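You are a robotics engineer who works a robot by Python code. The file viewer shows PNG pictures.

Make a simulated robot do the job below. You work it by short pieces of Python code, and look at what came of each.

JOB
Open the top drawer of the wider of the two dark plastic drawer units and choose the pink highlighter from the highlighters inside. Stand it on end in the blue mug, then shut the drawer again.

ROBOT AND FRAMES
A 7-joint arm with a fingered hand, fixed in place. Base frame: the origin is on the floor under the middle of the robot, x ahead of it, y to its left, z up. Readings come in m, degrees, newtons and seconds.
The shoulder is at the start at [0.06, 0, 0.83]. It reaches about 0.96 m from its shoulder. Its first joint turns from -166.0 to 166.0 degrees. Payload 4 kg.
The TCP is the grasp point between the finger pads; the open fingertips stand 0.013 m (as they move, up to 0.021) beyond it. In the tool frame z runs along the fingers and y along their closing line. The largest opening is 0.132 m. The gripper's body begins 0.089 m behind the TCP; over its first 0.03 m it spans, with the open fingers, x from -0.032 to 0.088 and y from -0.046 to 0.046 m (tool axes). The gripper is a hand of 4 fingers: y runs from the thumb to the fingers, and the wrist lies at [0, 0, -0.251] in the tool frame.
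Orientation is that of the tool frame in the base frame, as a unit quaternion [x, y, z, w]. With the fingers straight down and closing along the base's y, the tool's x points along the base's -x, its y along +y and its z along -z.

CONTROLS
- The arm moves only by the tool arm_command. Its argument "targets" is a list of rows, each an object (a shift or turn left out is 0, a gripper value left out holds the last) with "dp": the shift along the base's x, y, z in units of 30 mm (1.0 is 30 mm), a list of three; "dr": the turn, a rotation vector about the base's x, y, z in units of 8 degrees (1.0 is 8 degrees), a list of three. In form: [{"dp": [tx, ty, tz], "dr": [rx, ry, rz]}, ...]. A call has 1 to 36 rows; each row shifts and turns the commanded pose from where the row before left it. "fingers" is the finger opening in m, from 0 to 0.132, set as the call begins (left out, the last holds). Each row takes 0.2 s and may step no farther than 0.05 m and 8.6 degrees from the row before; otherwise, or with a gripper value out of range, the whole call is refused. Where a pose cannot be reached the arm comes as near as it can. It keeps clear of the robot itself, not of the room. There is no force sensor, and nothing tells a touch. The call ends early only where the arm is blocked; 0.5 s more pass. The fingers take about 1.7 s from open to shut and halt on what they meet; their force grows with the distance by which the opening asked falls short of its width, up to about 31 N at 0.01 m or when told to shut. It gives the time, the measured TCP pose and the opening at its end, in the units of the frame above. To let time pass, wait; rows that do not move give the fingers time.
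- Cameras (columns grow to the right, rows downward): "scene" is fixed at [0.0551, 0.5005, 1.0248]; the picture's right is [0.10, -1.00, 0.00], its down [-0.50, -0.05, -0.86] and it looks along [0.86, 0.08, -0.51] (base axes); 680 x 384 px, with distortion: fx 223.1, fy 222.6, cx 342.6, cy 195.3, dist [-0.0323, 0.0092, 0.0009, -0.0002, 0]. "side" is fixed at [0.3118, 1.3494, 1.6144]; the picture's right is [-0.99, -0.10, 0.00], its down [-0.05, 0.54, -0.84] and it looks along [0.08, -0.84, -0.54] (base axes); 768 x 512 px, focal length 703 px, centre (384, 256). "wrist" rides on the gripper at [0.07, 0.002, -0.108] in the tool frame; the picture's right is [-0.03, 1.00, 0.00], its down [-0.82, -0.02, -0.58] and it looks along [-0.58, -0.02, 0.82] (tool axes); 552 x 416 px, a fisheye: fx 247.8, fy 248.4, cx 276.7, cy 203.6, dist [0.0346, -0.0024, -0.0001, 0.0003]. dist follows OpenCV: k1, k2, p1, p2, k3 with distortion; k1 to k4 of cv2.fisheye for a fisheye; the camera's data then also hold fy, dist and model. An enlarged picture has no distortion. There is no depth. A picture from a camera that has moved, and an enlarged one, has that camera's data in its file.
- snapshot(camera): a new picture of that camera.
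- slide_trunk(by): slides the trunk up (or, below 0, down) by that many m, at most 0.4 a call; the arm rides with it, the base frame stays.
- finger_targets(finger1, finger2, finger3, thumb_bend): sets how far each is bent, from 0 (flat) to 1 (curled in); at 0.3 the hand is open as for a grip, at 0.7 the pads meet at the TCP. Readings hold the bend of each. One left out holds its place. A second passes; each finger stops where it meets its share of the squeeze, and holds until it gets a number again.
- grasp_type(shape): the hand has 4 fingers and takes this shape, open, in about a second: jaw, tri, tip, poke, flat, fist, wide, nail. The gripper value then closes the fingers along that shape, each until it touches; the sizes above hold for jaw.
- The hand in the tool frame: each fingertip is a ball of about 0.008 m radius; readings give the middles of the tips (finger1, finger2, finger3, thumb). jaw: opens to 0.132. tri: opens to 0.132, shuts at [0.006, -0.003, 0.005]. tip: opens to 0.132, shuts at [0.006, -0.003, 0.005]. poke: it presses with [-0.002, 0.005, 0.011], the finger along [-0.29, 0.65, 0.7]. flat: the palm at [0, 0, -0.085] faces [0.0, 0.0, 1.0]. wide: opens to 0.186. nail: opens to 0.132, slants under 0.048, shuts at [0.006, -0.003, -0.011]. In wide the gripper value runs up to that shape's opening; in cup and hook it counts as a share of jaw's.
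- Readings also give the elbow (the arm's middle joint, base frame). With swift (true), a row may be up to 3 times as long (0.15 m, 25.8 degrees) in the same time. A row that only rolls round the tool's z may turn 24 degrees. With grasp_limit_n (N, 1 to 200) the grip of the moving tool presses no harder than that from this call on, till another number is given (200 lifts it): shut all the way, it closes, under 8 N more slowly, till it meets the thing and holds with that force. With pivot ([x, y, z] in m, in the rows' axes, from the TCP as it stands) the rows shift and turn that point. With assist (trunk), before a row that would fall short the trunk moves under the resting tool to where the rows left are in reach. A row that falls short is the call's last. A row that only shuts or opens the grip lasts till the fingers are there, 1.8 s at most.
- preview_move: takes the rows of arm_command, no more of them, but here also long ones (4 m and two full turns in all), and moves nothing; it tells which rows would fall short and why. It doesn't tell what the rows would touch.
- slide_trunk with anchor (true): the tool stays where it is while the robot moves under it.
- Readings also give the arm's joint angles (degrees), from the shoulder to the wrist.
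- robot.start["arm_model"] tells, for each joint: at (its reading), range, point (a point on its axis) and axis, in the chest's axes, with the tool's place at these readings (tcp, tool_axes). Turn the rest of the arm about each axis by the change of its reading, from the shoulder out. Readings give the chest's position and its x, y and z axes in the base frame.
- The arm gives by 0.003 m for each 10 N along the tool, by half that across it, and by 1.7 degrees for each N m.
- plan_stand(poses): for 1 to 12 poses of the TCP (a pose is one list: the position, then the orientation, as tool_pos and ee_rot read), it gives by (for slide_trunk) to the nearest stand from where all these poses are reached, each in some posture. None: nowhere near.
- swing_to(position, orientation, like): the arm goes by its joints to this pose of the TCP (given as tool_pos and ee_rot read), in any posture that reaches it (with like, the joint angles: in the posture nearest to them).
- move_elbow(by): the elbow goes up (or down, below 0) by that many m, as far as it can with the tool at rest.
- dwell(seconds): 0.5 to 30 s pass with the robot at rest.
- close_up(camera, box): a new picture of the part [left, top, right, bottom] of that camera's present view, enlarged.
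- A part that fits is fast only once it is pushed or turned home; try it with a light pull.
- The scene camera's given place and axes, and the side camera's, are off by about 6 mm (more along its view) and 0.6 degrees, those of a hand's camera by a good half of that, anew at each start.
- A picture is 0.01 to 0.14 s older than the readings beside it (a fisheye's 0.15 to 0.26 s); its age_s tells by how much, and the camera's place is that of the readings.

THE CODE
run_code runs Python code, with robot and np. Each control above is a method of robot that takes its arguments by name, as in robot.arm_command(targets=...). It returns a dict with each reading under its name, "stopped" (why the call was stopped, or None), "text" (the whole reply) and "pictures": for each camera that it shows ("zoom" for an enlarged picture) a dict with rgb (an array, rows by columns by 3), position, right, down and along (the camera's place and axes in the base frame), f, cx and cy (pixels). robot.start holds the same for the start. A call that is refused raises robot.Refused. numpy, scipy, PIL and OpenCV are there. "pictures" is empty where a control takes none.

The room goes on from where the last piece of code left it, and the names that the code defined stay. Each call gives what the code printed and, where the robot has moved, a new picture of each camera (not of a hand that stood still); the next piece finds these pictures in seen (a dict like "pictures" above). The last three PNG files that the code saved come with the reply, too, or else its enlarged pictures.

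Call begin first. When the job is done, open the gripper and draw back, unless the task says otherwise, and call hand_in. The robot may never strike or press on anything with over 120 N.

Request:
begin()

```text
The code runs in /workdir/runs/start0.
time: 0.0
tool_pos: [0.4102, 0.2935, 0.8963]
ee_rot: [-0.001, 1.0, 0.0, 0.0]
grip_width: 0.1317
shape: jaw
bend: [0.3, 0.3, 0.3, 0.3]
fingertips: [[0.0182, 0.0745, 0.0045], [-0.0183, 0.074, 0.0054], [-0.0192, -0.0747, 0.0043], [0.0173, -0.0741, 0.0054]]
joint angles: [-43.2, 13.9, -4.0, 88.2, 1.0, 77.9, -50.9]
elbow: [0.1559, 0.084, 1.1798]
trunk travel left (down, up): [-0.275, 0.315]
chest position: [-0.0003, 0.0008, 0.8303]
chest axes: [[1.0, 0.0004, -0.0001], [-0.0004, 1.0, -0.0001], [0.0001, 0.0001, 1.0]]
at 0 s; pictures: scene, wrist, side
```

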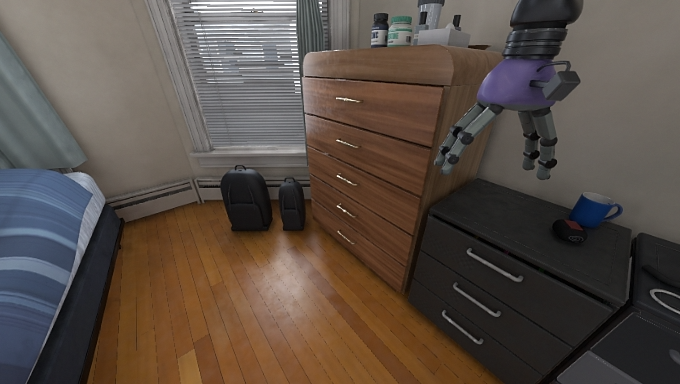

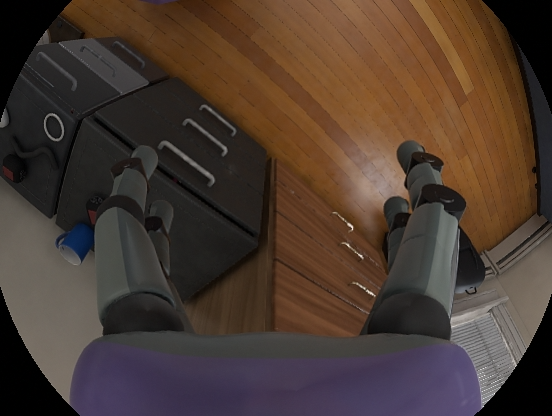

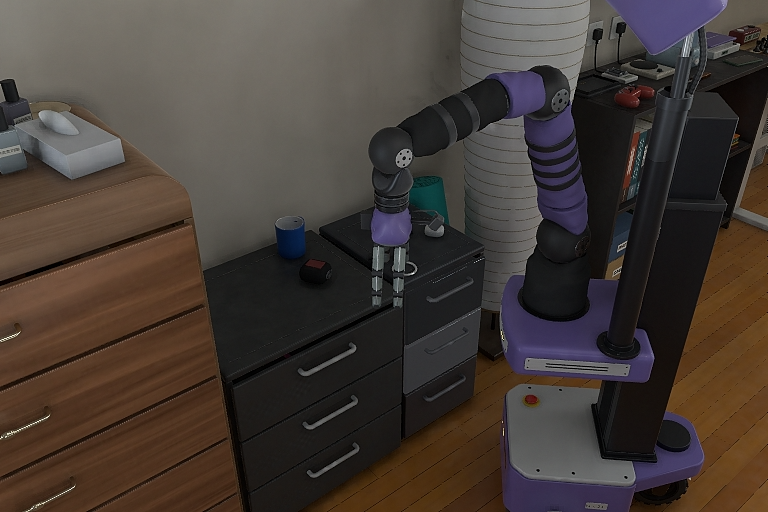

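```python
import numpy as np, cv2, json
from PIL import Image
s=robot.start
print(s.keys())
print(s['arm_model'])
for k,p in s['pictures'].items():
    print(k,{a:(b if a!='rgb' else b.shape) for a,b in p.items()})
r=robot.close_up(camera='side',box=[190,170,510,512])
z1=r['pictures']['zoom']; print({a:(b if a!='rgb' else b.shape) for a,b in z1.items()})
r=robot.close_up(camera='scene',box=[400,160,680,384])
z2=r['pictures']['zoom']; print({a:(b if a!='rgb' else b.shape) for a,b in z2.items()})
```

```text
dict_keys(['stopped', 'text', 'time', 'tool_pos', 'ee_rot', 'grip_width', 'shape', 'bend', 'fingertips', 'joint angles', 'elbow', 'trunk travel left (down, up)', 'chest position', 'chest axes', 'pictures', 'arm_model'])
{'at': [-43.24, 13.89, -4.04, 88.22, 1.0, 77.92, -50.92], 'range': [[-164.0, 164.0], [-84.0, 118.0], [-147.0, 147.0], [2.0, 147.0], [-164.0, 164.0], [-115.0, 115.0], [-172.0, 172.0]], 'point': [[0.0599, -0.0001, -0.1654], [0.0599, -0.0001, 0.0002], [0.0793, 0.0182, 0.1079], [0.1527, 0.0837, 0.35], [0.2386, 0.1543, 0.3646], [0.4091, 0.2929, 0.3177], [0.4091, 0.2929, 0.2477]], 'axis': [[0.0001, 0.0001, -1.0], [-0.6851, 0.7285, 0.0], [0.1748, 0.1644, 0.9708], [-0.6335, 0.7735, -0.0169], [0.7588, 0.6169, -0.209], [-0.6308, 0.7759, 0.0001], [0.0001, 0.0002, -1.0]], 'slides': [False, False, False, False, False, False, False], 'tcp': [0.4091, 0.293, 0.0663], 'tool_axes': [[-1.0, -0.0005, -0.0001], [-0.0005, 1.0, 0.0002], [0.0001, 0.0002, -1.0]]}
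scene {'position': array([0.0551, 0.5005, 1.0248]), 'right': array([ 0.0973, -0.9953,  0.    ]), 'down': array([-0.5026, -0.0491, -0.8631]), 'along': array([ 0.859,  0.084, -0.505]), 'f': 223.1, 'cx': 342.6, 'cy': 195.3, 'fy': 222.6, 'dist': array([-0.0323,  0.0092,  0.0009, -0.0002,  0.    ]), 'model': 'radial', 'age_s': 0.066, 'rgb': (384, 680, 3)}
wrist {'position': array([0.3404, 0.2944, 1.0025]), 'right': array([ 0.027 ,  0.9996, -0.0016]), 'down': array([ 0.8162, -0.0211,  0.5773]), 'along': array([ 0.5771, -0.0169, -0.8165]), 'f': 247.8, 'cx': 276.7, 'cy': 203.6, 'fy': 248.4, 'dist': array([ 0.0346, -0.0024, -0.0001,  0.0003]), 'model': 'fisheye', 'age_s': 0.233, 'rgb': (416, 552, 3)}
side {'position': array([0.3118, 1.3494, 1.6144]), 'right': array([-0.995 , -0.0997,  0.    ]), 'down': array([-0.0537,  0.536 , -0.8425]), 'along': array([ 0.084 , -0.8383, -0.5387]), 'f': 703.4, 'cx': 384.0, 'cy': 256.0, 'age_s': 0.095, 'rgb': (512, 768, 3)}
{'position': array([0.3118, 1.3494, 1.6144]), 'right': array([-0.995 , -0.0997,  0.    ]), 'down': array([-0.0537,  0.536 , -0.8425]), 'along': array([ 0.084 , -0.8383, -0.5387]), 'f': 1053.0, 'cx': 434.9, 'cy': 128.7, 'age_s': 0.095, 'rgb': (512, 768, 3)}
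{'position': array([0.0551, 0.5005, 1.0248]), 'right': array([ 0.0973, -0.9953,  0.    ]), 'down': array([-0.5026, -0.0491, -0.8631]), 'along': array([ 0.859,  0.084, -0.505]), 'f': 372.0, 'cx': 83.2, 'cy': 61.2, 'age_s': 0.066, 'rgb': (385, 680, 3)}
at 0 s; pictures: 002_zoom.png, 003_zoom.png
```

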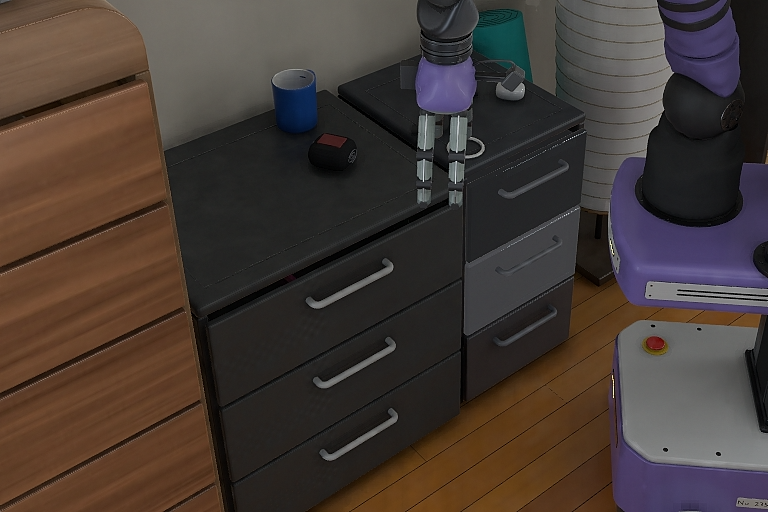

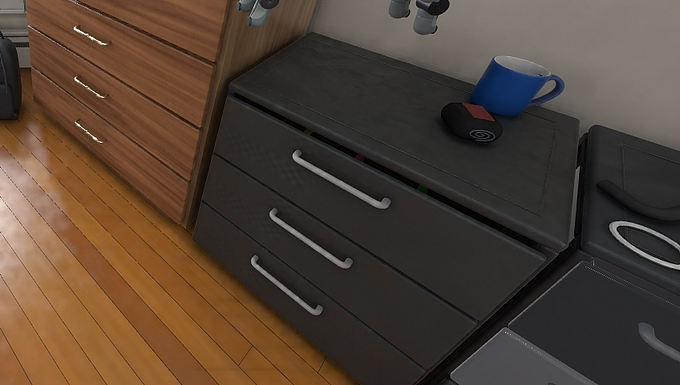

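```python
from scipy.spatial.transform import Rotation as Rot
def ray(p,u,v):
    fx=p['f']; fy=p.get('fy',fx)
    K=np.array([[fx,0,p['cx']],[0,fy,p['cy']],[0,0,1.]])
    m=p.get('model')
    pt=np.array([[[u,v]]],float)
    if m=='fisheye':
        x,y=cv2.fisheye.undistortPoints(pt,K,np.array(p['dist'],float))[0,0]
    elif m=='radial':
        x,y=cv2.undistortPoints(pt,K,np.array(p['dist'],float))[0,0]
    else:
        x,y=(u-p['cx'])/fx,(v-p['cy'])/fy
    d=x*np.array(p['right'])+y*np.array(p['down'])+np.array(p['along'])
    return np.array(p['position'],float),d/np.linalg.norm(d)
def proj(p,P):
    P=np.atleast_2d(P)-np.array(p['position'])
    c=np.stack([P@p['right'],P@p['down'],P@p['along']],1)
    fx=p['f']; fy=p.get('fy',fx)
    K=np.array([[fx,0,p['cx']],[0,fy,p['cy']],[0,0,1.]])
    m=p.get('model')
    if m=='fisheye':
        uv=cv2.fisheye.projectPoints(c[None],np.zeros(3),np.zeros(3),K,np.array(p['dist'],float))[0].reshape(-1,2)
    elif m=='radial':
        uv=cv2.projectPoints(c,np.zeros(3),np.zeros(3),K,np.array(p['dist'],float))[0].reshape(-1,2)
    else:
        uv=np.stack([fx*c[:,0]/c[:,2]+p['cx'],fy*c[:,1]/c[:,2]+p['cy']],1)
    return uv
def tri(*obs):
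    A=np.zeros((3,3));b=np.zeros(3);rs=[ray(*o) for o in obs]
    for o,d in rs:
        M=np.eye(3)-np.outer(d,d);A+=M;b+=M@o
    X=np.linalg.solve(A,b)
    return X.round(4),[round(float(np.linalg.norm(np.cross(X-o,d))),4) for o,d in rs]
def onz(p,u,v,z):
    o,d=ray(p,u,v); return (o+d*(z-o[2])/d[2]).round(4)
def zoom(cam,box):
    return robot.close_up(camera=cam,box=box)['pictures']['zoom']
np.set_printoptions(suppress=True,precision=4)
print('hL',tri((z1,311,304),(z2,296,158)))
print('hR',tri((z1,390,267),(z2,383,206)))
print('TL',tri((z1,198,312),(z2,230,88)))
print('TR',tri((z1,462,180),(z2,568,247)))
print('mug',tri((z1,294,77),(z2,522,67)))
print('obj',tri((z1,333,142),(z2,477,111)))
z3=zoom('side',[260,300,400,400])
z4=zoom('scene',[440,225,550,300])
z5=zoom('side',[240,200,380,300])
```

```text
hL (array([0.6277, 0.1357, 0.494 ]), [0.0022, 0.0022])
hR (array([0.5161, 0.0422, 0.5025]), [0.0003, 0.0003])
TL (array([0.7702, 0.2394, 0.557 ]), [0.0035, 0.0035])
TR (array([ 0.411 , -0.1012,  0.576 ]), [0.0051, 0.0051])
mug (array([ 0.7298, -0.2646,  0.6662]), [0.0046, 0.0046])
obj (array([ 0.636 , -0.1337,  0.6224]), [0.0006, 0.0006])
at 0 s; pictures: 004_zoom.png, 005_zoom.png, 006_zoom.png
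```

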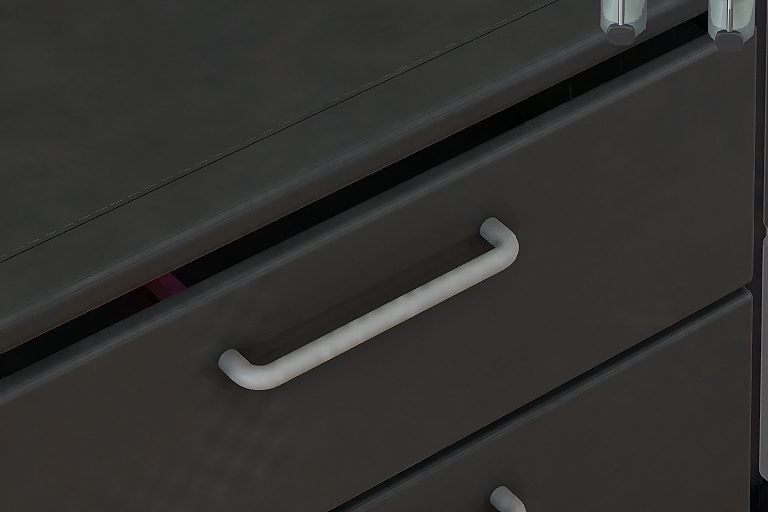

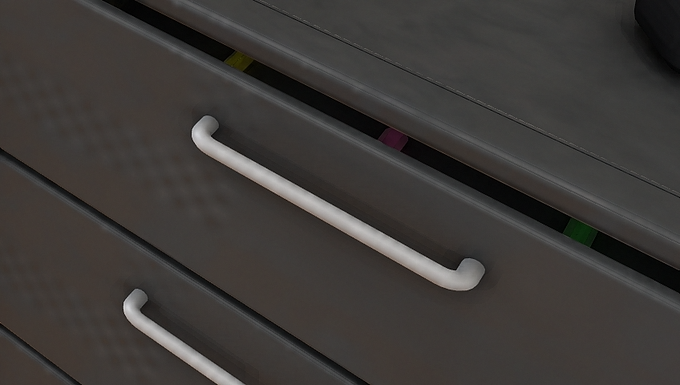

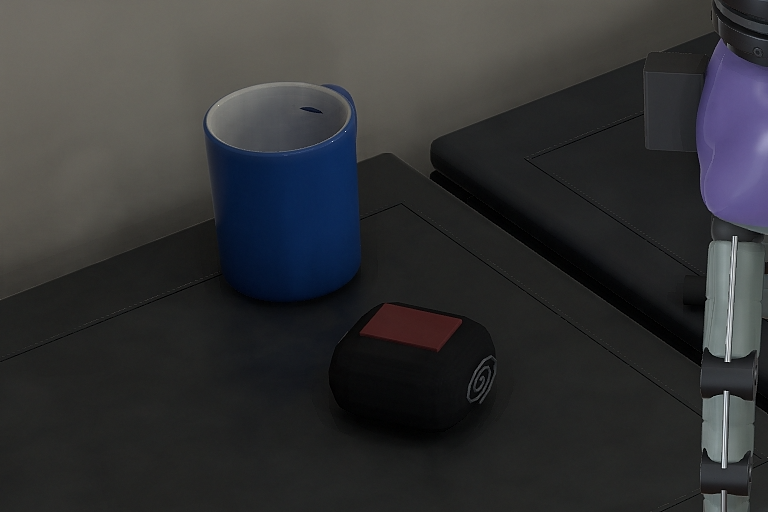

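```python
print('postL',tri((z3,228,359),(z4,208,123)))
print('postR',tri((z3,490,228),(z4,473,269)))
print('cornL',tri((z3,255,379),(z4,200,136)))
print('cornR',tri((z3,509,252),(z4,455,281)))
print('pink',tri((z3,165,287),(z4,393,139)))
z6=zoom('scene',[545,175,635,255])
z7=zoom('wrist',[130,90,280,230])
z8=zoom('wrist',[30,180,130,280])
```

```text
postL (array([0.6318, 0.1344, 0.5038]), [0.0006, 0.0006])
postR (array([0.5256, 0.0313, 0.5043]), [0.0007, 0.0007])
cornL (array([0.6172, 0.1458, 0.5045]), [0.0004, 0.0004])
cornR (array([0.5143, 0.0483, 0.5055]), [0.0001, 0.0001])
pink (array([ 0.7065, -0.0358,  0.417 ]), [0.0165, 0.0165])
at 0 s; pictures: 007_zoom.png, 008_zoom.png, 009_zoom.png
```

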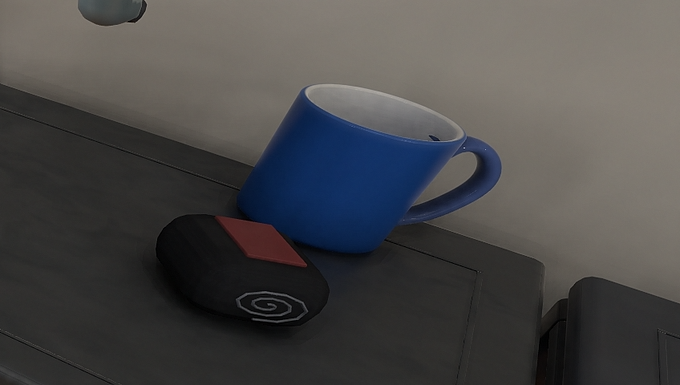

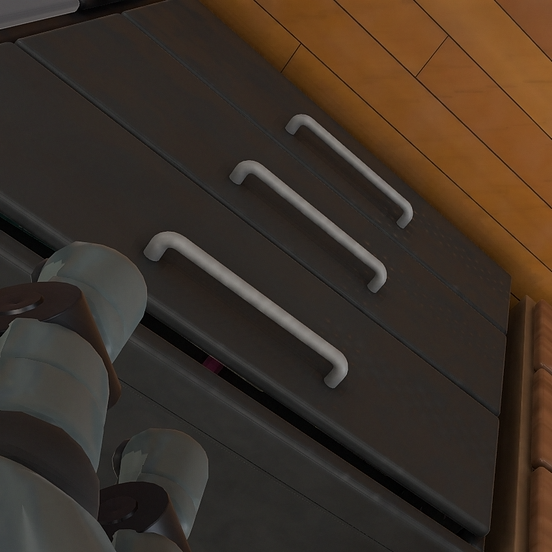

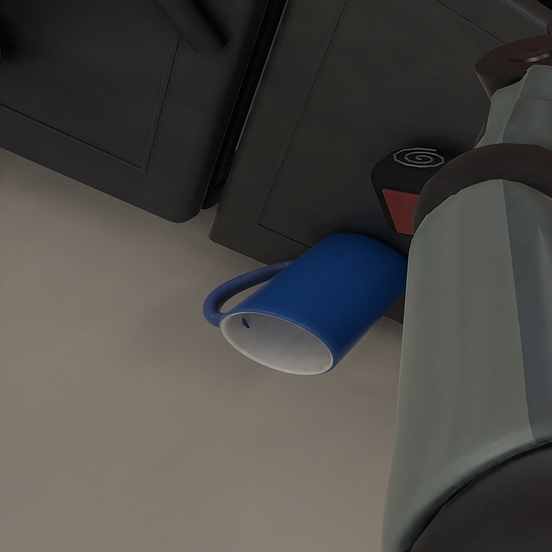

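```python
print('postL',tri((z3,228,359),(z4,208,123),(z7,332,382)))
print('postR',tri((z3,490,228),(z4,473,269),(z7,152,254)))
print('cornL',tri((z3,255,379),(z4,200,136),(z7,341,360)))
print('cornR',tri((z3,509,252),(z4,455,281),(z7,168,240)))
print('mug',tri((z5,278,117),(z6,383,112),(z8,277,343)))
print('mugspot',tri((z5,311,109),(z6,434,138),(z8,246,322)))
print('corner back',tri((z5,386,153),(z6,543,263),(z8,210,240)))
print('line corner back',tri((z5,402,204),(z6,477,270),(z8,258,223)))
print('spiral',tri((z5,481,379),(z6,270,304),(z8,418,157)))
print('red1',tri((z5,438,351),(z6,250,257)))
print('red2',tri((z5,361,334),(z6,216,216)))
```

```text
postL (array([0.6356, 0.128 , 0.4995]), [0.0022, 0.0038, 0.0039])
postR (array([0.5296, 0.0227, 0.4989]), [0.0026, 0.004, 0.0043])
cornL (array([0.6199, 0.1386, 0.499 ]), [0.0017, 0.0046, 0.0046])
cornR (array([0.5193, 0.0377, 0.4987]), [0.0039, 0.0042, 0.0053])
mug (array([ 0.7305, -0.2653,  0.6665]), [0.0002, 0.0039, 0.0039])
mugspot (array([ 0.7196, -0.2941,  0.6547]), [0.0009, 0.0042, 0.0036])
corner back (array([ 0.7033, -0.3946,  0.5706]), [0.0004, 0.004, 0.0039])
line corner back (array([ 0.6815, -0.3307,  0.5765]), [0.0001, 0.0039, 0.004])
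spiral (array([ 0.604 , -0.1344,  0.5973]), [0.0009, 0.0043, 0.0047])
red1 (array([ 0.6222, -0.1219,  0.6188]), [0.0014, 0.0014])
red2 (array([ 0.6628, -0.1309,  0.6205]), [0.0013, 0.0013])
at 0 s; pictures: none, as the robot has not moved
```

```python
S={'r':robot.start}
def cur():
    r=S['r']; return np.array(r['tool_pos'],float),Rot.from_quat(r['ee_rot'])
def show(r):
    print('t',r.get('time'),'stop',r.get('stopped'),'pos',r['tool_pos'],'q',r['ee_rot'],'w',r['grip_width'],'\n j',r['joint angles'],'elbow',r['elbow'],'trunk',r['trunk travel left (down, up)'])
def rows_between(p0,R0,p1,R1,step=0.03,ang=7.0,nmin=1):
    dp=np.array(p1)-p0; rv=(R1*R0.inv()).as_rotvec(degrees=True)
    n=int(max(nmin,np.ceil(np.linalg.norm(dp)/step),np.ceil(np.linalg.norm(rv)/ang)))
    return [{'dp':(dp/n/0.03).tolist(),'dr':(rv/n/8).tolist()} for _ in range(n)]
def path_rows(wps,step=0.03,ang=7.0):
    p,R=cur(); rows=[]
    for p1,R1 in wps:
        R1=R if R1 is None else R1
        rows+=rows_between(p,R,p1,R1,step,ang); p,R=np.array(p1,float),R1
    return rows
def preview(wps):
    rows=path_rows(wps,step=0.06,ang=12)
    r=robot.preview_move(targets=rows); print(r['text']); return r
def go(p1,R1=None,step=0.03,ang=7.0,quiet=False,**kw):
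    rows=path_rows([(p1,R1)],step,ang)
    while rows:
        r=robot.arm_command(targets=rows[:36],**kw); rows=rows[36:]; S['r']=r
        if r['stopped']: break
    if not quiet or r['stopped']: show(r)
    return r
def do(r):
    S['r']=r; show(r); return r
def frame(z,y):
    z=np.array(z,float);z/=np.linalg.norm(z);y=np.array(y,float);y-=z*(y@z);y/=np.linalg.norm(y)
    return Rot.from_matrix(np.stack([np.cross(y,z),y,z],1))
UP=np.array([0,0,1.])
th=np.radians(44.2)
A=np.array([np.cos(th),np.sin(th),0]); NO=np.array([-np.sin(th),np.cos(th),0]); NI=-NO
H=np.array([0.568,0.094,0.502])
def Rh(t,sg=-1):
    t=np.radians(t); return frame(NI*np.cos(t)-UP*np.sin(t), sg*(NI*np.sin(t)+UP*np.cos(t)))
sd=s['pictures']['side']
for z in (0.6,0.65): print([onz(sd,u,v,z) for u,v in [(503,300),(512,340),(520,352),(515,278),(650,358)]])
print([onz(sd,u,v,0.3) for u,v in [(505,395),(515,384),(505,440),(520,475)]])
for t in (0,20,40):
    preview([(H+NO*0.12+UP*0.05,Rh(t)),(H,None),(H+NO*0.27,None)])
```

```text
[array([ 0.1614, -0.0599,  0.6   ]), array([0.1476, 0.092 , 0.6   ]), array([0.1322, 0.1321, 0.6   ]), array([ 0.1269, -0.1588,  0.6   ]), array([-0.1488,  0.1241,  0.6   ])]
[array([0.1688, 0.0096, 0.65  ]), array([0.1557, 0.154 , 0.65  ]), array([0.1411, 0.1921, 0.65  ]), array([ 0.136 , -0.0844,  0.65  ]), array([-0.1261,  0.1845,  0.65  ])]
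[array([ 0.1296, -0.0477,  0.3   ]), array([ 0.1008, -0.0929,  0.3   ]), array([0.1366, 0.1109, 0.3   ]), array([0.1065, 0.216 , 0.3   ])]
every row is in reach
fingertips at the last pose, as now bent (base frame): [[0.369, 0.271, 0.427], [0.395, 0.296, 0.427], [0.395, 0.296, 0.575], [0.369, 0.271, 0.575]]
every row is in reach
fingertips at the last pose, as now bent (base frame): [[0.352, 0.289, 0.43], [0.378, 0.314, 0.43], [0.413, 0.278, 0.569], [0.387, 0.253, 0.569]]
every row is in reach
fingertips at the last pose, as now bent (base frame): [[0.336, 0.306, 0.442], [0.362, 0.331, 0.442], [0.428, 0.263, 0.555], [0.402, 0.238, 0.555]]
at 0 s; pictures: scene, wrist, side
```

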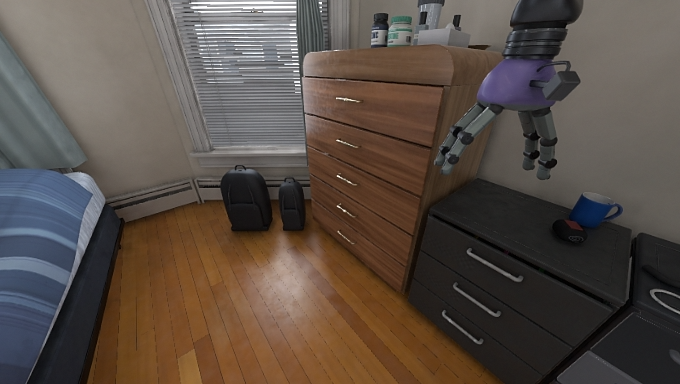

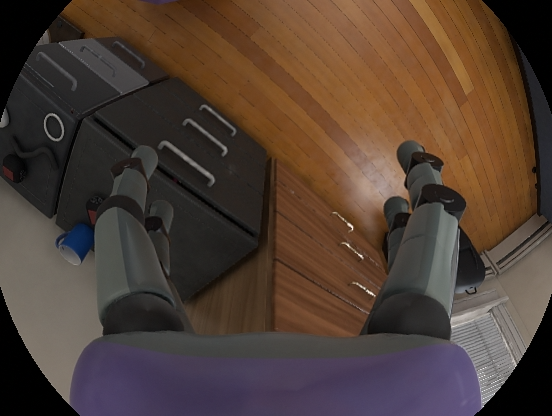

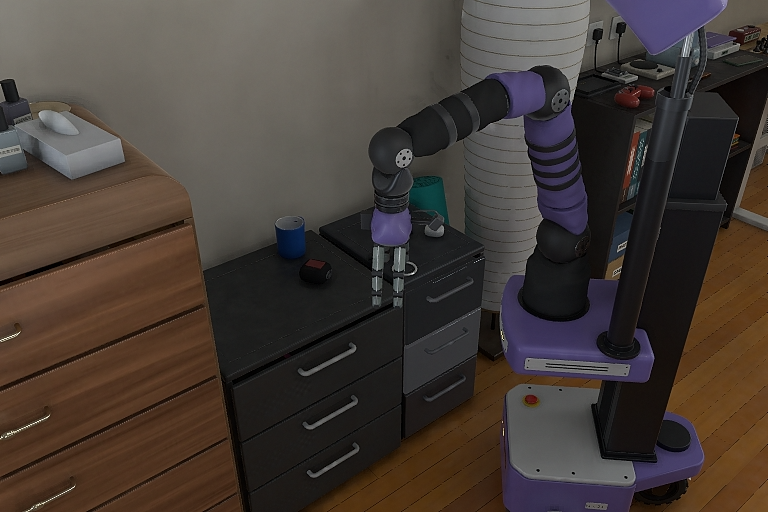

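```python
R_h=Rh(10)
zt=R_h.as_matrix()[:,2]
r=go(H+NO*0.16+UP*0.12,Rh(25))
r=go(H-zt*0.10,R_h)
```

```text
t 2.9 stop None pos [0.4572, 0.2095, 0.622] q [-0.317, 0.782, -0.497, 0.2] w 0.1317 
 j [-68.6, 52.1, -14.1, 111.9, -62.2, 60.9, -22.2] elbow [0.1842, 0.2876, 1.0278] trunk [-0.275, 0.315]
t 4.2 stop None pos [0.4968, 0.1612, 0.5188] q [-0.287, 0.708, -0.598, 0.243] w 0.1317 
 j [-68.3, 77.7, -18.8, 100.4, -66.9, 64.1, -9.4] elbow [0.2096, 0.3353, 0.8754] trunk [-0.275, 0.315]
at 4 s; pictures: scene, wrist, side
```

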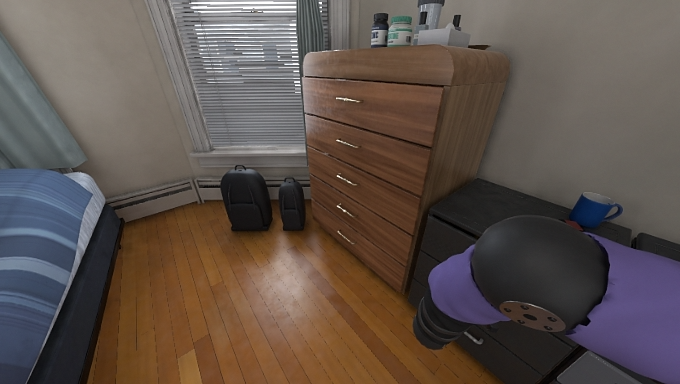

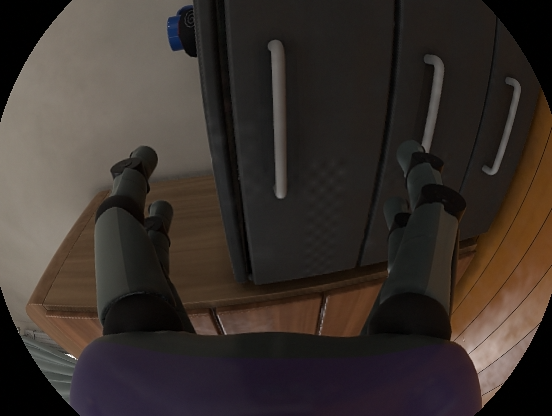

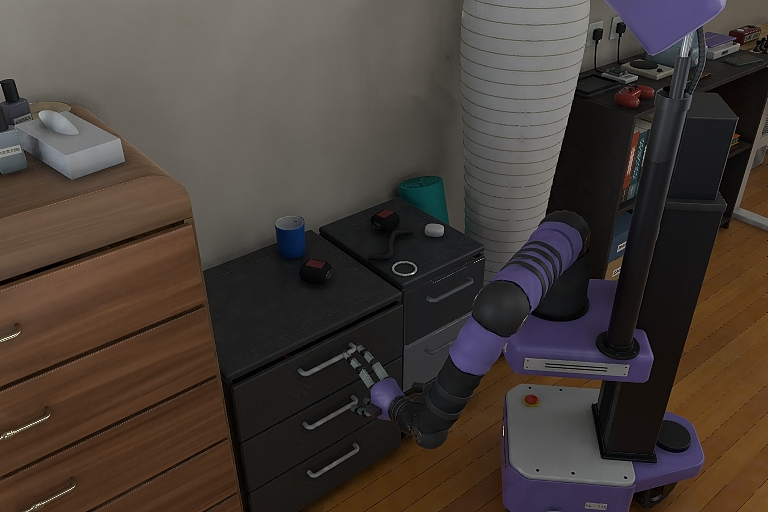

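```python
w1=zoom('wrist',[190,25,370,215])
print(w1['position'],w1['f'])
r=go(H-zt*0.08+UP*0.09,Rh(20))
uv=proj(r['pictures']['wrist'],[H-A*0.075,H+A*0.075]); print(uv)
c=uv.mean(0)
w2=zoom('wrist',[int(c[0]-95),int(c[1]-95),int(c[0]+95),int(c[1]+95)])
print(w2['position'],w2['f'])
```

```text
[0.3753 0.1883 0.5343] 580.5
t 6.0 stop None pos [0.5138, 0.1538, 0.606] q [-0.308, 0.76, -0.529, 0.219] w 0.1317 
 j [-65.1, 58.0, -20.5, 112.6, -71.2, 55.7, -16.2] elbow [0.2152, 0.2956, 0.9945] trunk [-0.275, 0.315]
Traceback (most recent call last):
  File "code7", line 5, in <module>
    uv=proj(r['pictures']['wrist'],[H-A*0.075,H+A*0.075]); print(uv)
            ~~~~~~~~~~~~~^^^^^^^^^
KeyError: 'wrist'
at 6 s; pictures: scene, wrist, side, 017_zoom.png
```

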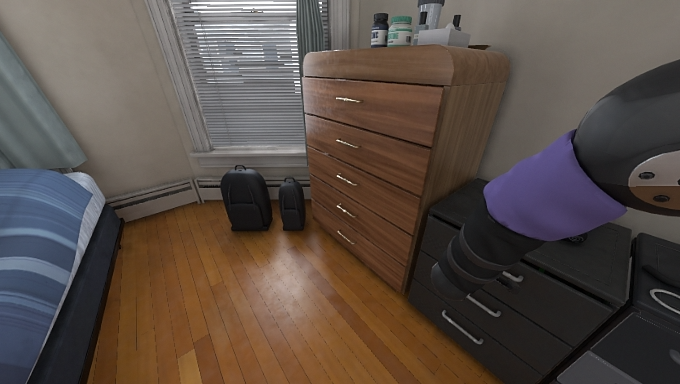

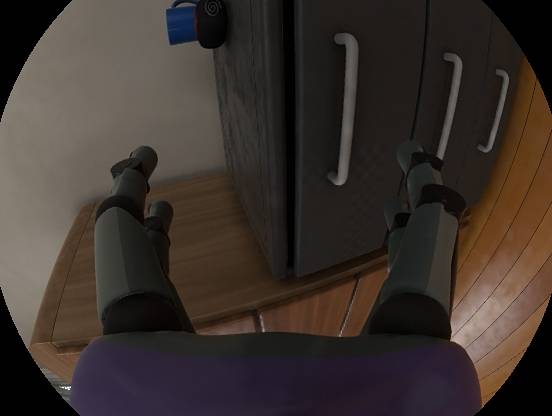

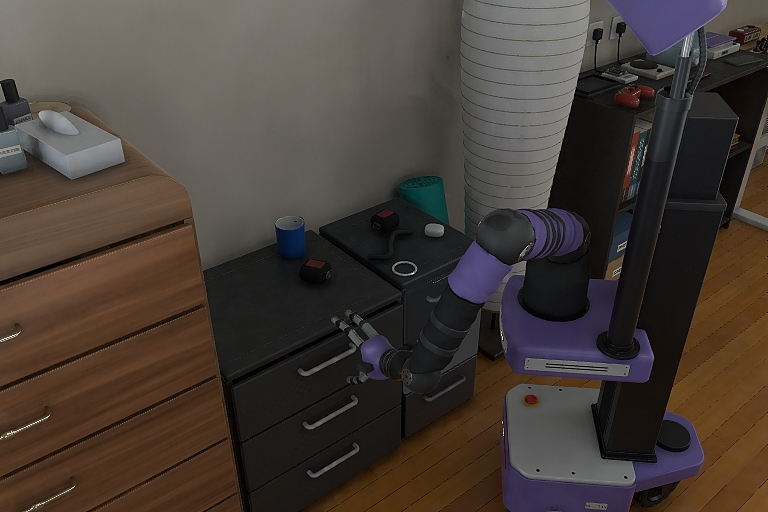

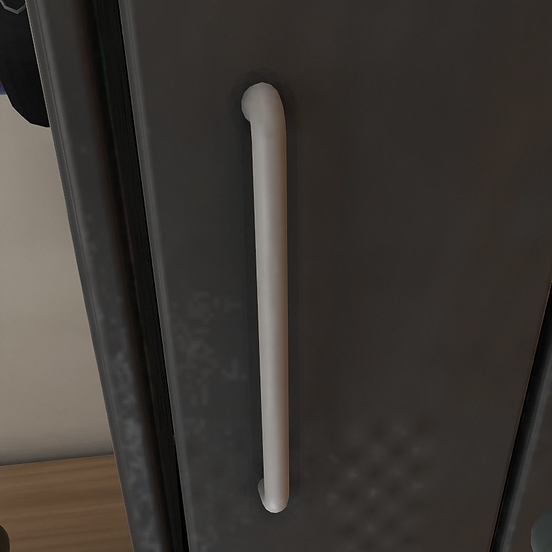

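```python
w2=zoom('wrist',[250,15,430,205])
print(w2['position'],w2['f'])
```

```text
[0.3918 0.1762 0.6407] 504.8
at 6 s; pictures: 020_zoom.png
```

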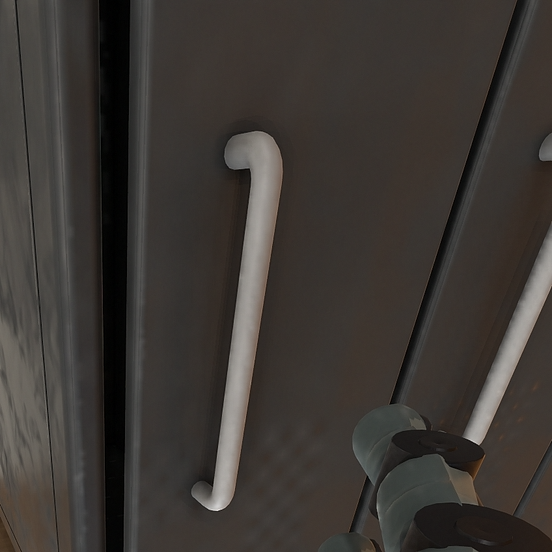

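```python
def L(P): 
    P=np.array(P)-H; return np.array([P@A,P@NO,P[2]+H[2]]).round(4)
def W(a,n,z): 
    P=H+A*a+NO*n; P[2]=z; return P
pR=tri((w1,257,104),(w2,237,152)); pL=tri((w1,268,489),(w2,201,491))
print(pR,L(pR[0]),pL,L(pL[0]))
def plane(p,a,b):
    o,d1=ray(p,*a);_,d2=ray(p,*b);n=np.cross(d1,d2);n/=np.linalg.norm(n);return n,n@o
def line2(pl1,pl2,avals):
    out=[]
    for a in avals:
        M=np.array([pl1[0],pl2[0],A]);b=np.array([pl1[1],pl2[1],A@H+a]);out.append(np.linalg.solve(M,b))
    return out
b1=plane(w1,(269.5,160),(275.5,470)); b2=plane(w2,(264,200),(226,470))
for P in line2(b1,b2,[-0.06,0,0.06]): print(P,L(P))
print('dia',33/580*np.linalg.norm(w1['position']-W(-0.05,0,0.5)))
# drawer front top edge, bottom edge
e1=plane(w1,(121,10),(189,545)); e2=plane(w2,(131,10),(125,545))
for P in line2(e1,e2,[-0.1,0,0.1]): print('top edge',L(P))
e1=plane(w1,(550,305),(496,545)); e2=plane(w2,(518,5),(392,395))
for P in line2(e1,e2,[-0.1,0,0.1]): print('bot edge',L(P))
```

```text
(array([0.538 , 0.0146, 0.4963]), [0.0017, 0.0017]) [-0.0769 -0.036   0.4963] (array([0.6439, 0.1219, 0.4966]), [0.0011, 0.0011]) [ 0.0739 -0.0329  0.4966]
[0.5352 0.0416 0.496 ] [-0.06   -0.0147  0.496 ]
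[0.578  0.0837 0.496 ] [ 0.     -0.0144  0.496 ]
[0.6208 0.1258 0.496 ] [ 0.06  -0.014  0.496]
dia 0.011724234038263245
top edge [-0.1    -0.0489  0.5373]
top edge [-0.     -0.0474  0.5374]
top edge [ 0.1    -0.046   0.5375]
bot edge [-0.1    -0.033   0.3736]
bot edge [ 0.     -0.0373  0.368 ]
bot edge [ 0.1    -0.0415  0.3625]
at 6 s; pictures: none, as the robot has not moved
```

```python
R_h=Rh(5); zt=R_h.as_matrix()[:,2]
B=W(-0.001,-0.0144,0.4965)
r=go(B-zt*0.09,R_h,fingers=0.05)
r=go(B-zt*0.025,R_h,step=0.015)
print(r['fingertips'])
w3=zoom('wrist',[190,25,370,260])
z=zoom('side',[280,310,400,420])
```

```text
t 8.0 stop None pos [0.5153, 0.1461, 0.503] q [-0.278, 0.684, -0.626, 0.251] w 0.0492 
 j [-66.5, 83.5, -20.3, 95.6, -67.5, 66.5, -9.0] elbow [0.2199, 0.3332, 0.8366] trunk [-0.275, 0.315]
t 9.5 stop None pos [0.56, 0.1002, 0.501] q [-0.276, 0.681, -0.629, 0.254] w 0.0503 
 j [-61.6, 85.9, -24.6, 94.9, -72.4, 61.6, -6.9] elbow [0.2532, 0.3193, 0.8211] trunk [-0.275, 0.315]
[[0.0183, 0.0331, 0.0053], [-0.0178, 0.0331, 0.0048], [-0.0173, -0.0328, 0.0052], [0.0178, -0.0326, 0.0053]]
at 10 s; pictures: scene, wrist, side, 023_zoom.png, 024_zoom.png
```

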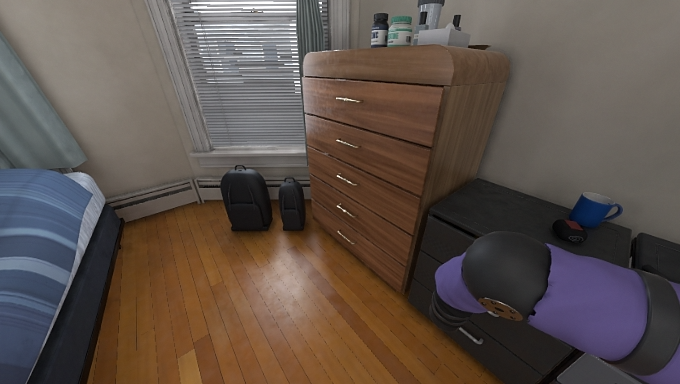

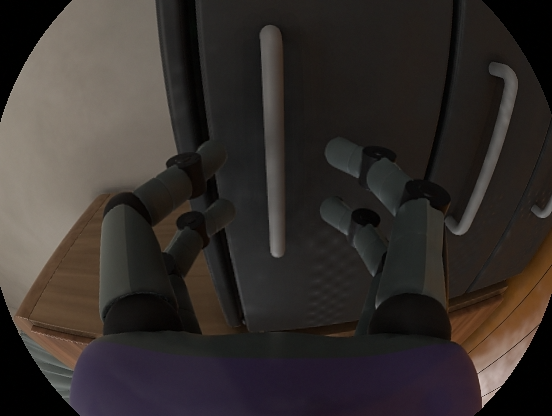

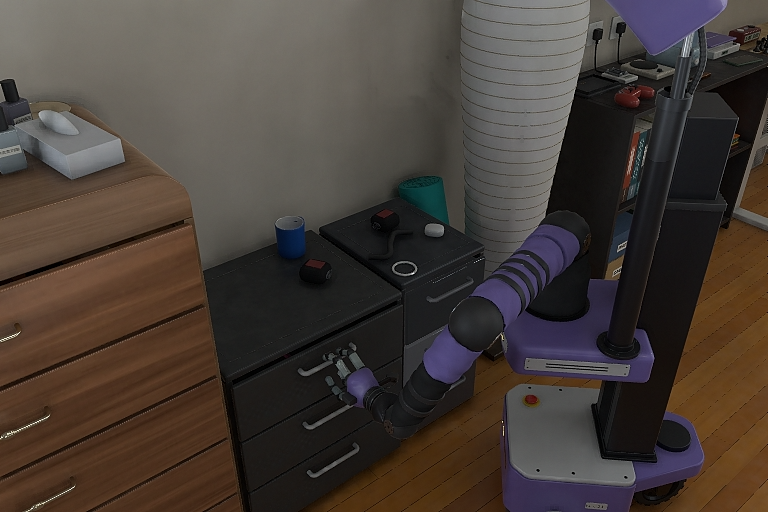

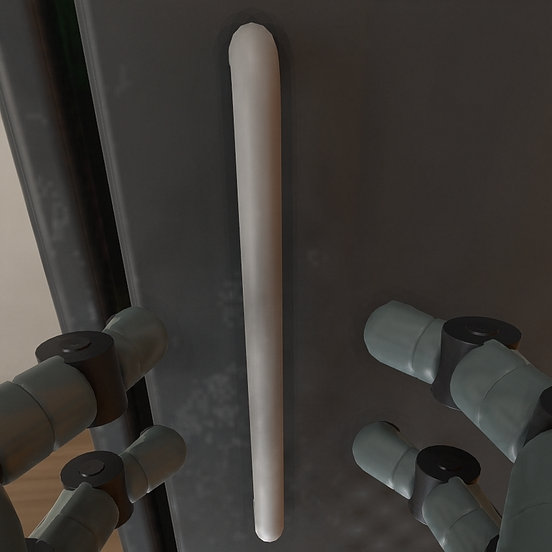

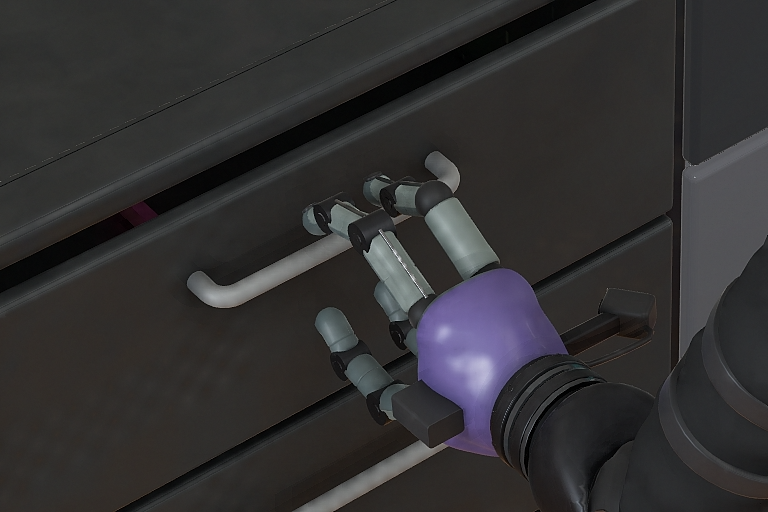

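```python
def tips(r=None):
    r=r or S['r']; p=np.array(r['tool_pos']);R=Rot.from_quat(r['ee_rot']); return p+R.apply(np.array(r['fingertips']))
T=tips()
print(proj(w3,T)); print(proj(z,T))
b3=plane(w3,(255,60),(268.5,520))
for P in line2(b3,b2,[-0.06,0,0.06]): print(P,L(P))
print('dia est', [ (wd/w3['f']) for wd in (46,)], 'dist to a=-0.03', )
# bar width in w1 vs w3
for im,nm in ((w1,'w1'),(w3,'w3'),(w2,'w2')):
    for a in (-0.04,0,0.04):
        P=W(a,-0.0144,0.496); u,v=proj(im,P)[0]; g=im['rgb'][int(v)].astype(float).mean(1)
        seg=g[int(u)-40:int(u)+40]; d=np.diff(seg); l=np.argmax(d); rr=np.argmin(d)
        dep=(P-im['position'])@im['along']
        print(nm,a,round(u,1),round(v,1),'edges',l+int(u)-40+.5,rr+int(u)-40+.5,'dia',round((rr-l)/im['f']*dep,4))
```

```text
[[387.4224 343.5574]
 [373.2325 459.5442]
 [146.8414 462.6875]
 [123.7599 352.4189]]
[[377.2566 281.1562]
 [320.1942 311.1999]
 [308.7454 206.9172]
 [365.8856 178.9709]]
[0.5344 0.0425 0.4969] [-0.06   -0.0135  0.4969]
[0.5769 0.0848 0.4971] [ 0.     -0.0128  0.4971]
[0.6195 0.1271 0.4974] [ 0.06   -0.0122  0.4974]
dia est [0.09533678756476684] dist to a=-0.03
w1 -0.04 270.9 229.9 edges 254.5 286.5 dia 0.0109
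w1 0 273.1 346.3 edges 258.5 287.5 dia 0.011
w1 0.04 274.9 440.7 edges 262.5 288.5 dia 0.0109
w3 -0.04 263.9 241.9 edges 239.5 281.5 dia 0.0108
w3 0 267.8 379.4 edges 247.5 282.5 dia 0.0107
w3 0.04 270.6 479.7 edges 252.5 283.5 dia 0.0109
w2 -0.04 254.7 268.5 edges 239.5 268.5 dia 0.0118
w2 0 240.3 368.5 edges 227.5 252.5 dia 0.0114
w2 0.04 228.5 450.1 edges 217.5 240.5 dia 0.0115
at 10 s; pictures: none, as the robot has not moved
```

```python
B=W(-0.001,-0.0135,0.498)
r=go(B+zt*0.003,R_h,step=0.008)
r=do(robot.arm_command(targets=[{'dp':[0,0,0]}],fingers=0.0))
print(r['fingertips'],r['bend'])
w4=zoom('wrist',[190,25,370,260])
z=zoom('side',[280,310,400,420])
```

```text
t 10.8 stop None pos [0.5781, 0.0827, 0.4954] q [-0.279, 0.684, -0.623, 0.258] w 0.0508 
 j [-59.7, 87.0, -26.4, 94.6, -75.0, 59.0, -5.2] elbow [0.2606, 0.3117, 0.8135] trunk [-0.275, 0.315]
t 11.9 stop None pos [0.5779, 0.0812, 0.4955] q [-0.28, 0.683, -0.623, 0.257] w 0.0276 
 j [-59.7, 87.0, -26.4, 94.7, -75.2, 58.9, -5.2] elbow [0.2643, 0.3101, 0.8133] trunk [-0.275, 0.315]
[[0.0183, 0.0196, 0.0044], [-0.0187, 0.0195, 0.0049], [-0.0184, -0.0249, 0.0048], [0.0182, -0.0217, 0.0049]] [0.63, 0.63, 0.6, 0.62]
at 12 s; pictures: scene, wrist, side, 028_zoom.png, 029_zoom.png
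```

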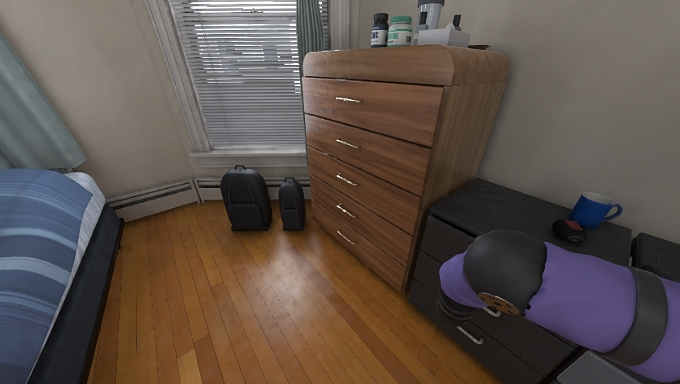

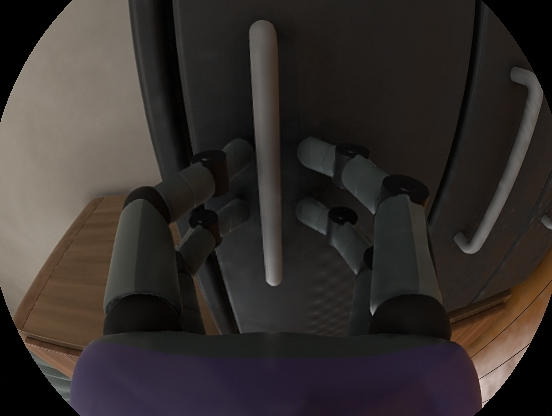

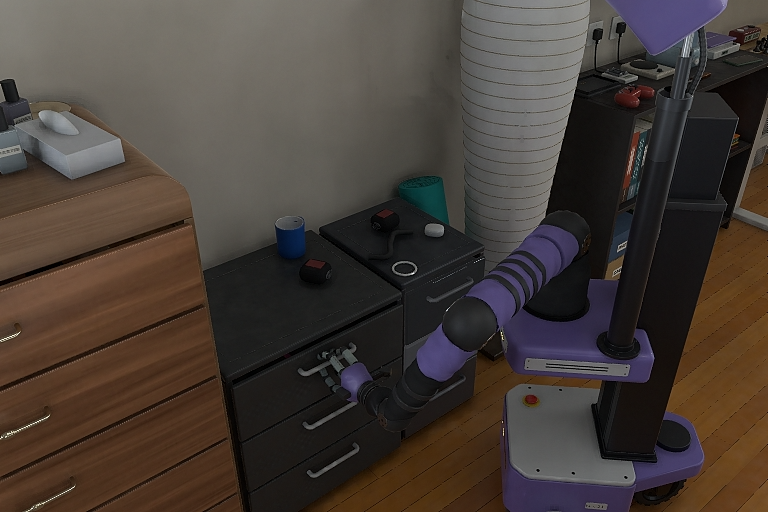

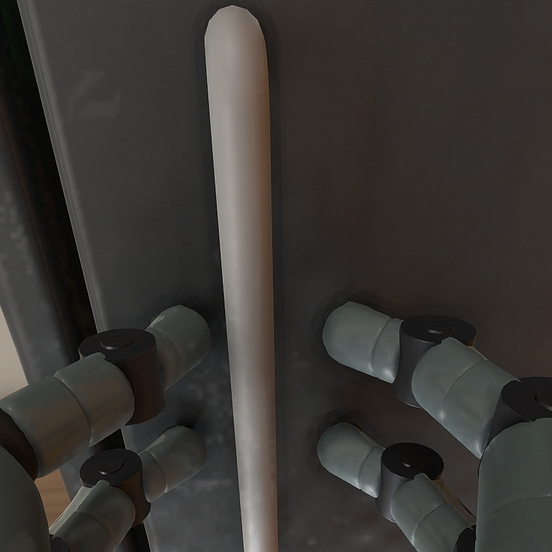

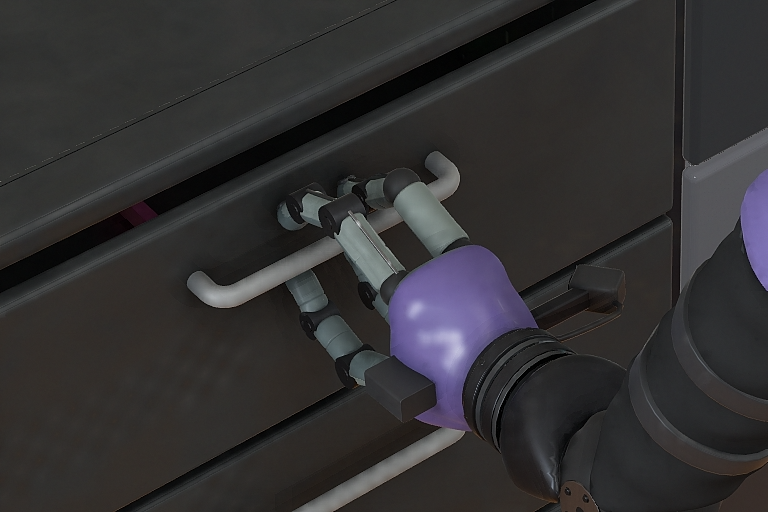

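```python
p,R=cur()
r=do(robot.arm_command(targets=[{'dp':((NO*0.003+UP*0.0015)/0.03).tolist()},{'dp':[0,0,0]},{'dp':[0,0,0]},{'dp':[0,0,0]}],fingers=0.0))
print(r['fingertips'],r['bend'])
w4=zoom('wrist',[190,25,370,260])
z=zoom('side',[280,310,400,420])
```

```text
t 13.7 stop None pos [0.5781, 0.0829, 0.4981] q [-0.281, 0.684, -0.623, 0.255] w 0.0019 
 j [-59.7, 86.5, -26.3, 94.9, -74.9, 58.9, -5.8] elbow [0.2587, 0.3132, 0.8196] trunk [-0.275, 0.315]
[[0.0176, -0.0008, 0.0029], [-0.0168, 0.0003, 0.0034], [-0.018, -0.0048, 0.0025], [0.018, -0.0065, 0.0017]] [0.74, 0.73, 0.72, 0.68]
at 14 s; pictures: scene, wrist, side, 032_zoom.png, 033_zoom.png
```

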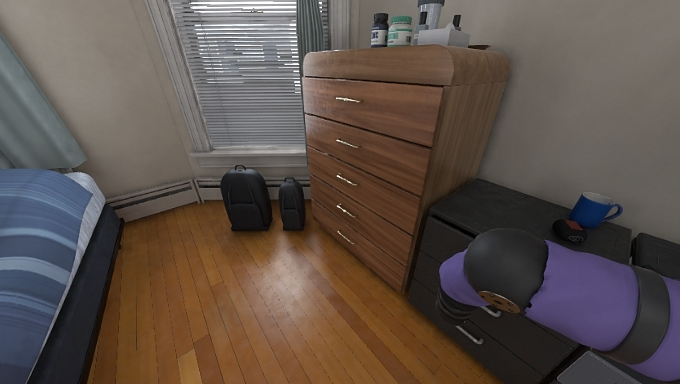

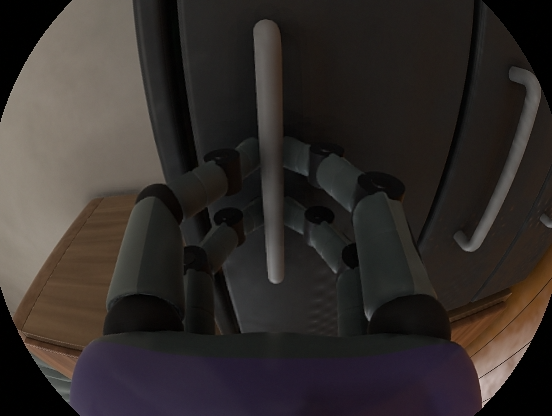

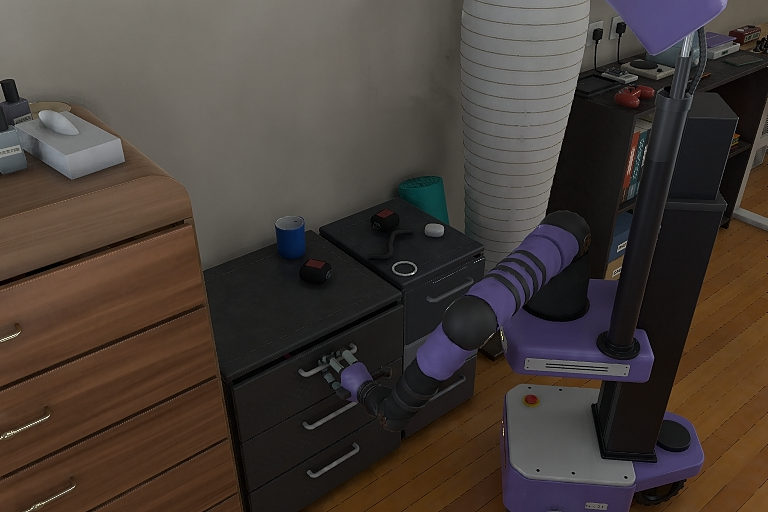

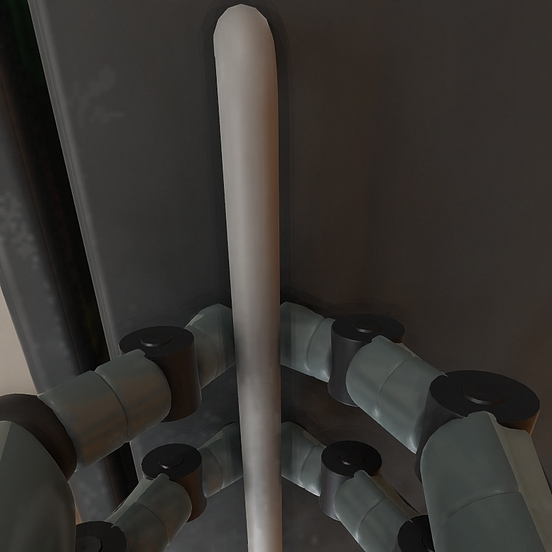

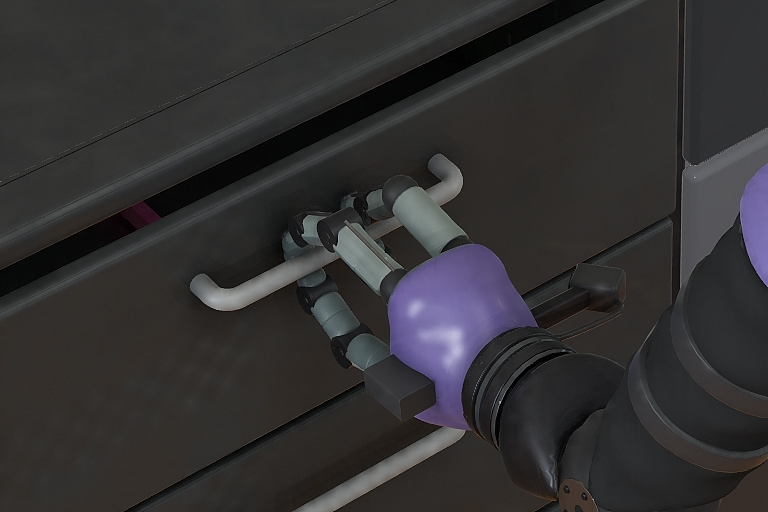

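```python
P_closed=cur()[0].copy()
def rel(d,n,**kw):
    r=robot.arm_command(targets=[{'dp':(np.array(d)/n/0.03).tolist()} for _ in range(n)],**kw); return do(r)
r=rel(NO*0.08,12)
print(L(r['tool_pos']),L(P_closed),r['fingertips'],r['bend'])
z=zoom('side',[200,220,460,450])
```

```text
t 16.5 stop None pos [0.5211, 0.139, 0.4971] q [-0.285, 0.684, -0.621, 0.258] w 0.0025 
 j [-66.2, 84.4, -21.0, 96.1, -69.2, 64.8, -7.3] elbow [0.2221, 0.3358, 0.8304] trunk [-0.275, 0.315]
[-0.0023  0.065   0.4971] [-0.0005 -0.015   0.4981] [[0.0184, -0.0021, 0.0019], [-0.0168, 0.0003, 0.0034], [-0.0178, -0.0058, 0.0016], [0.0191, -0.0046, 0.0025]] [0.75, 0.74, 0.72, 0.69]
at 16 s; pictures: scene, wrist, side, 036_zoom.png
```

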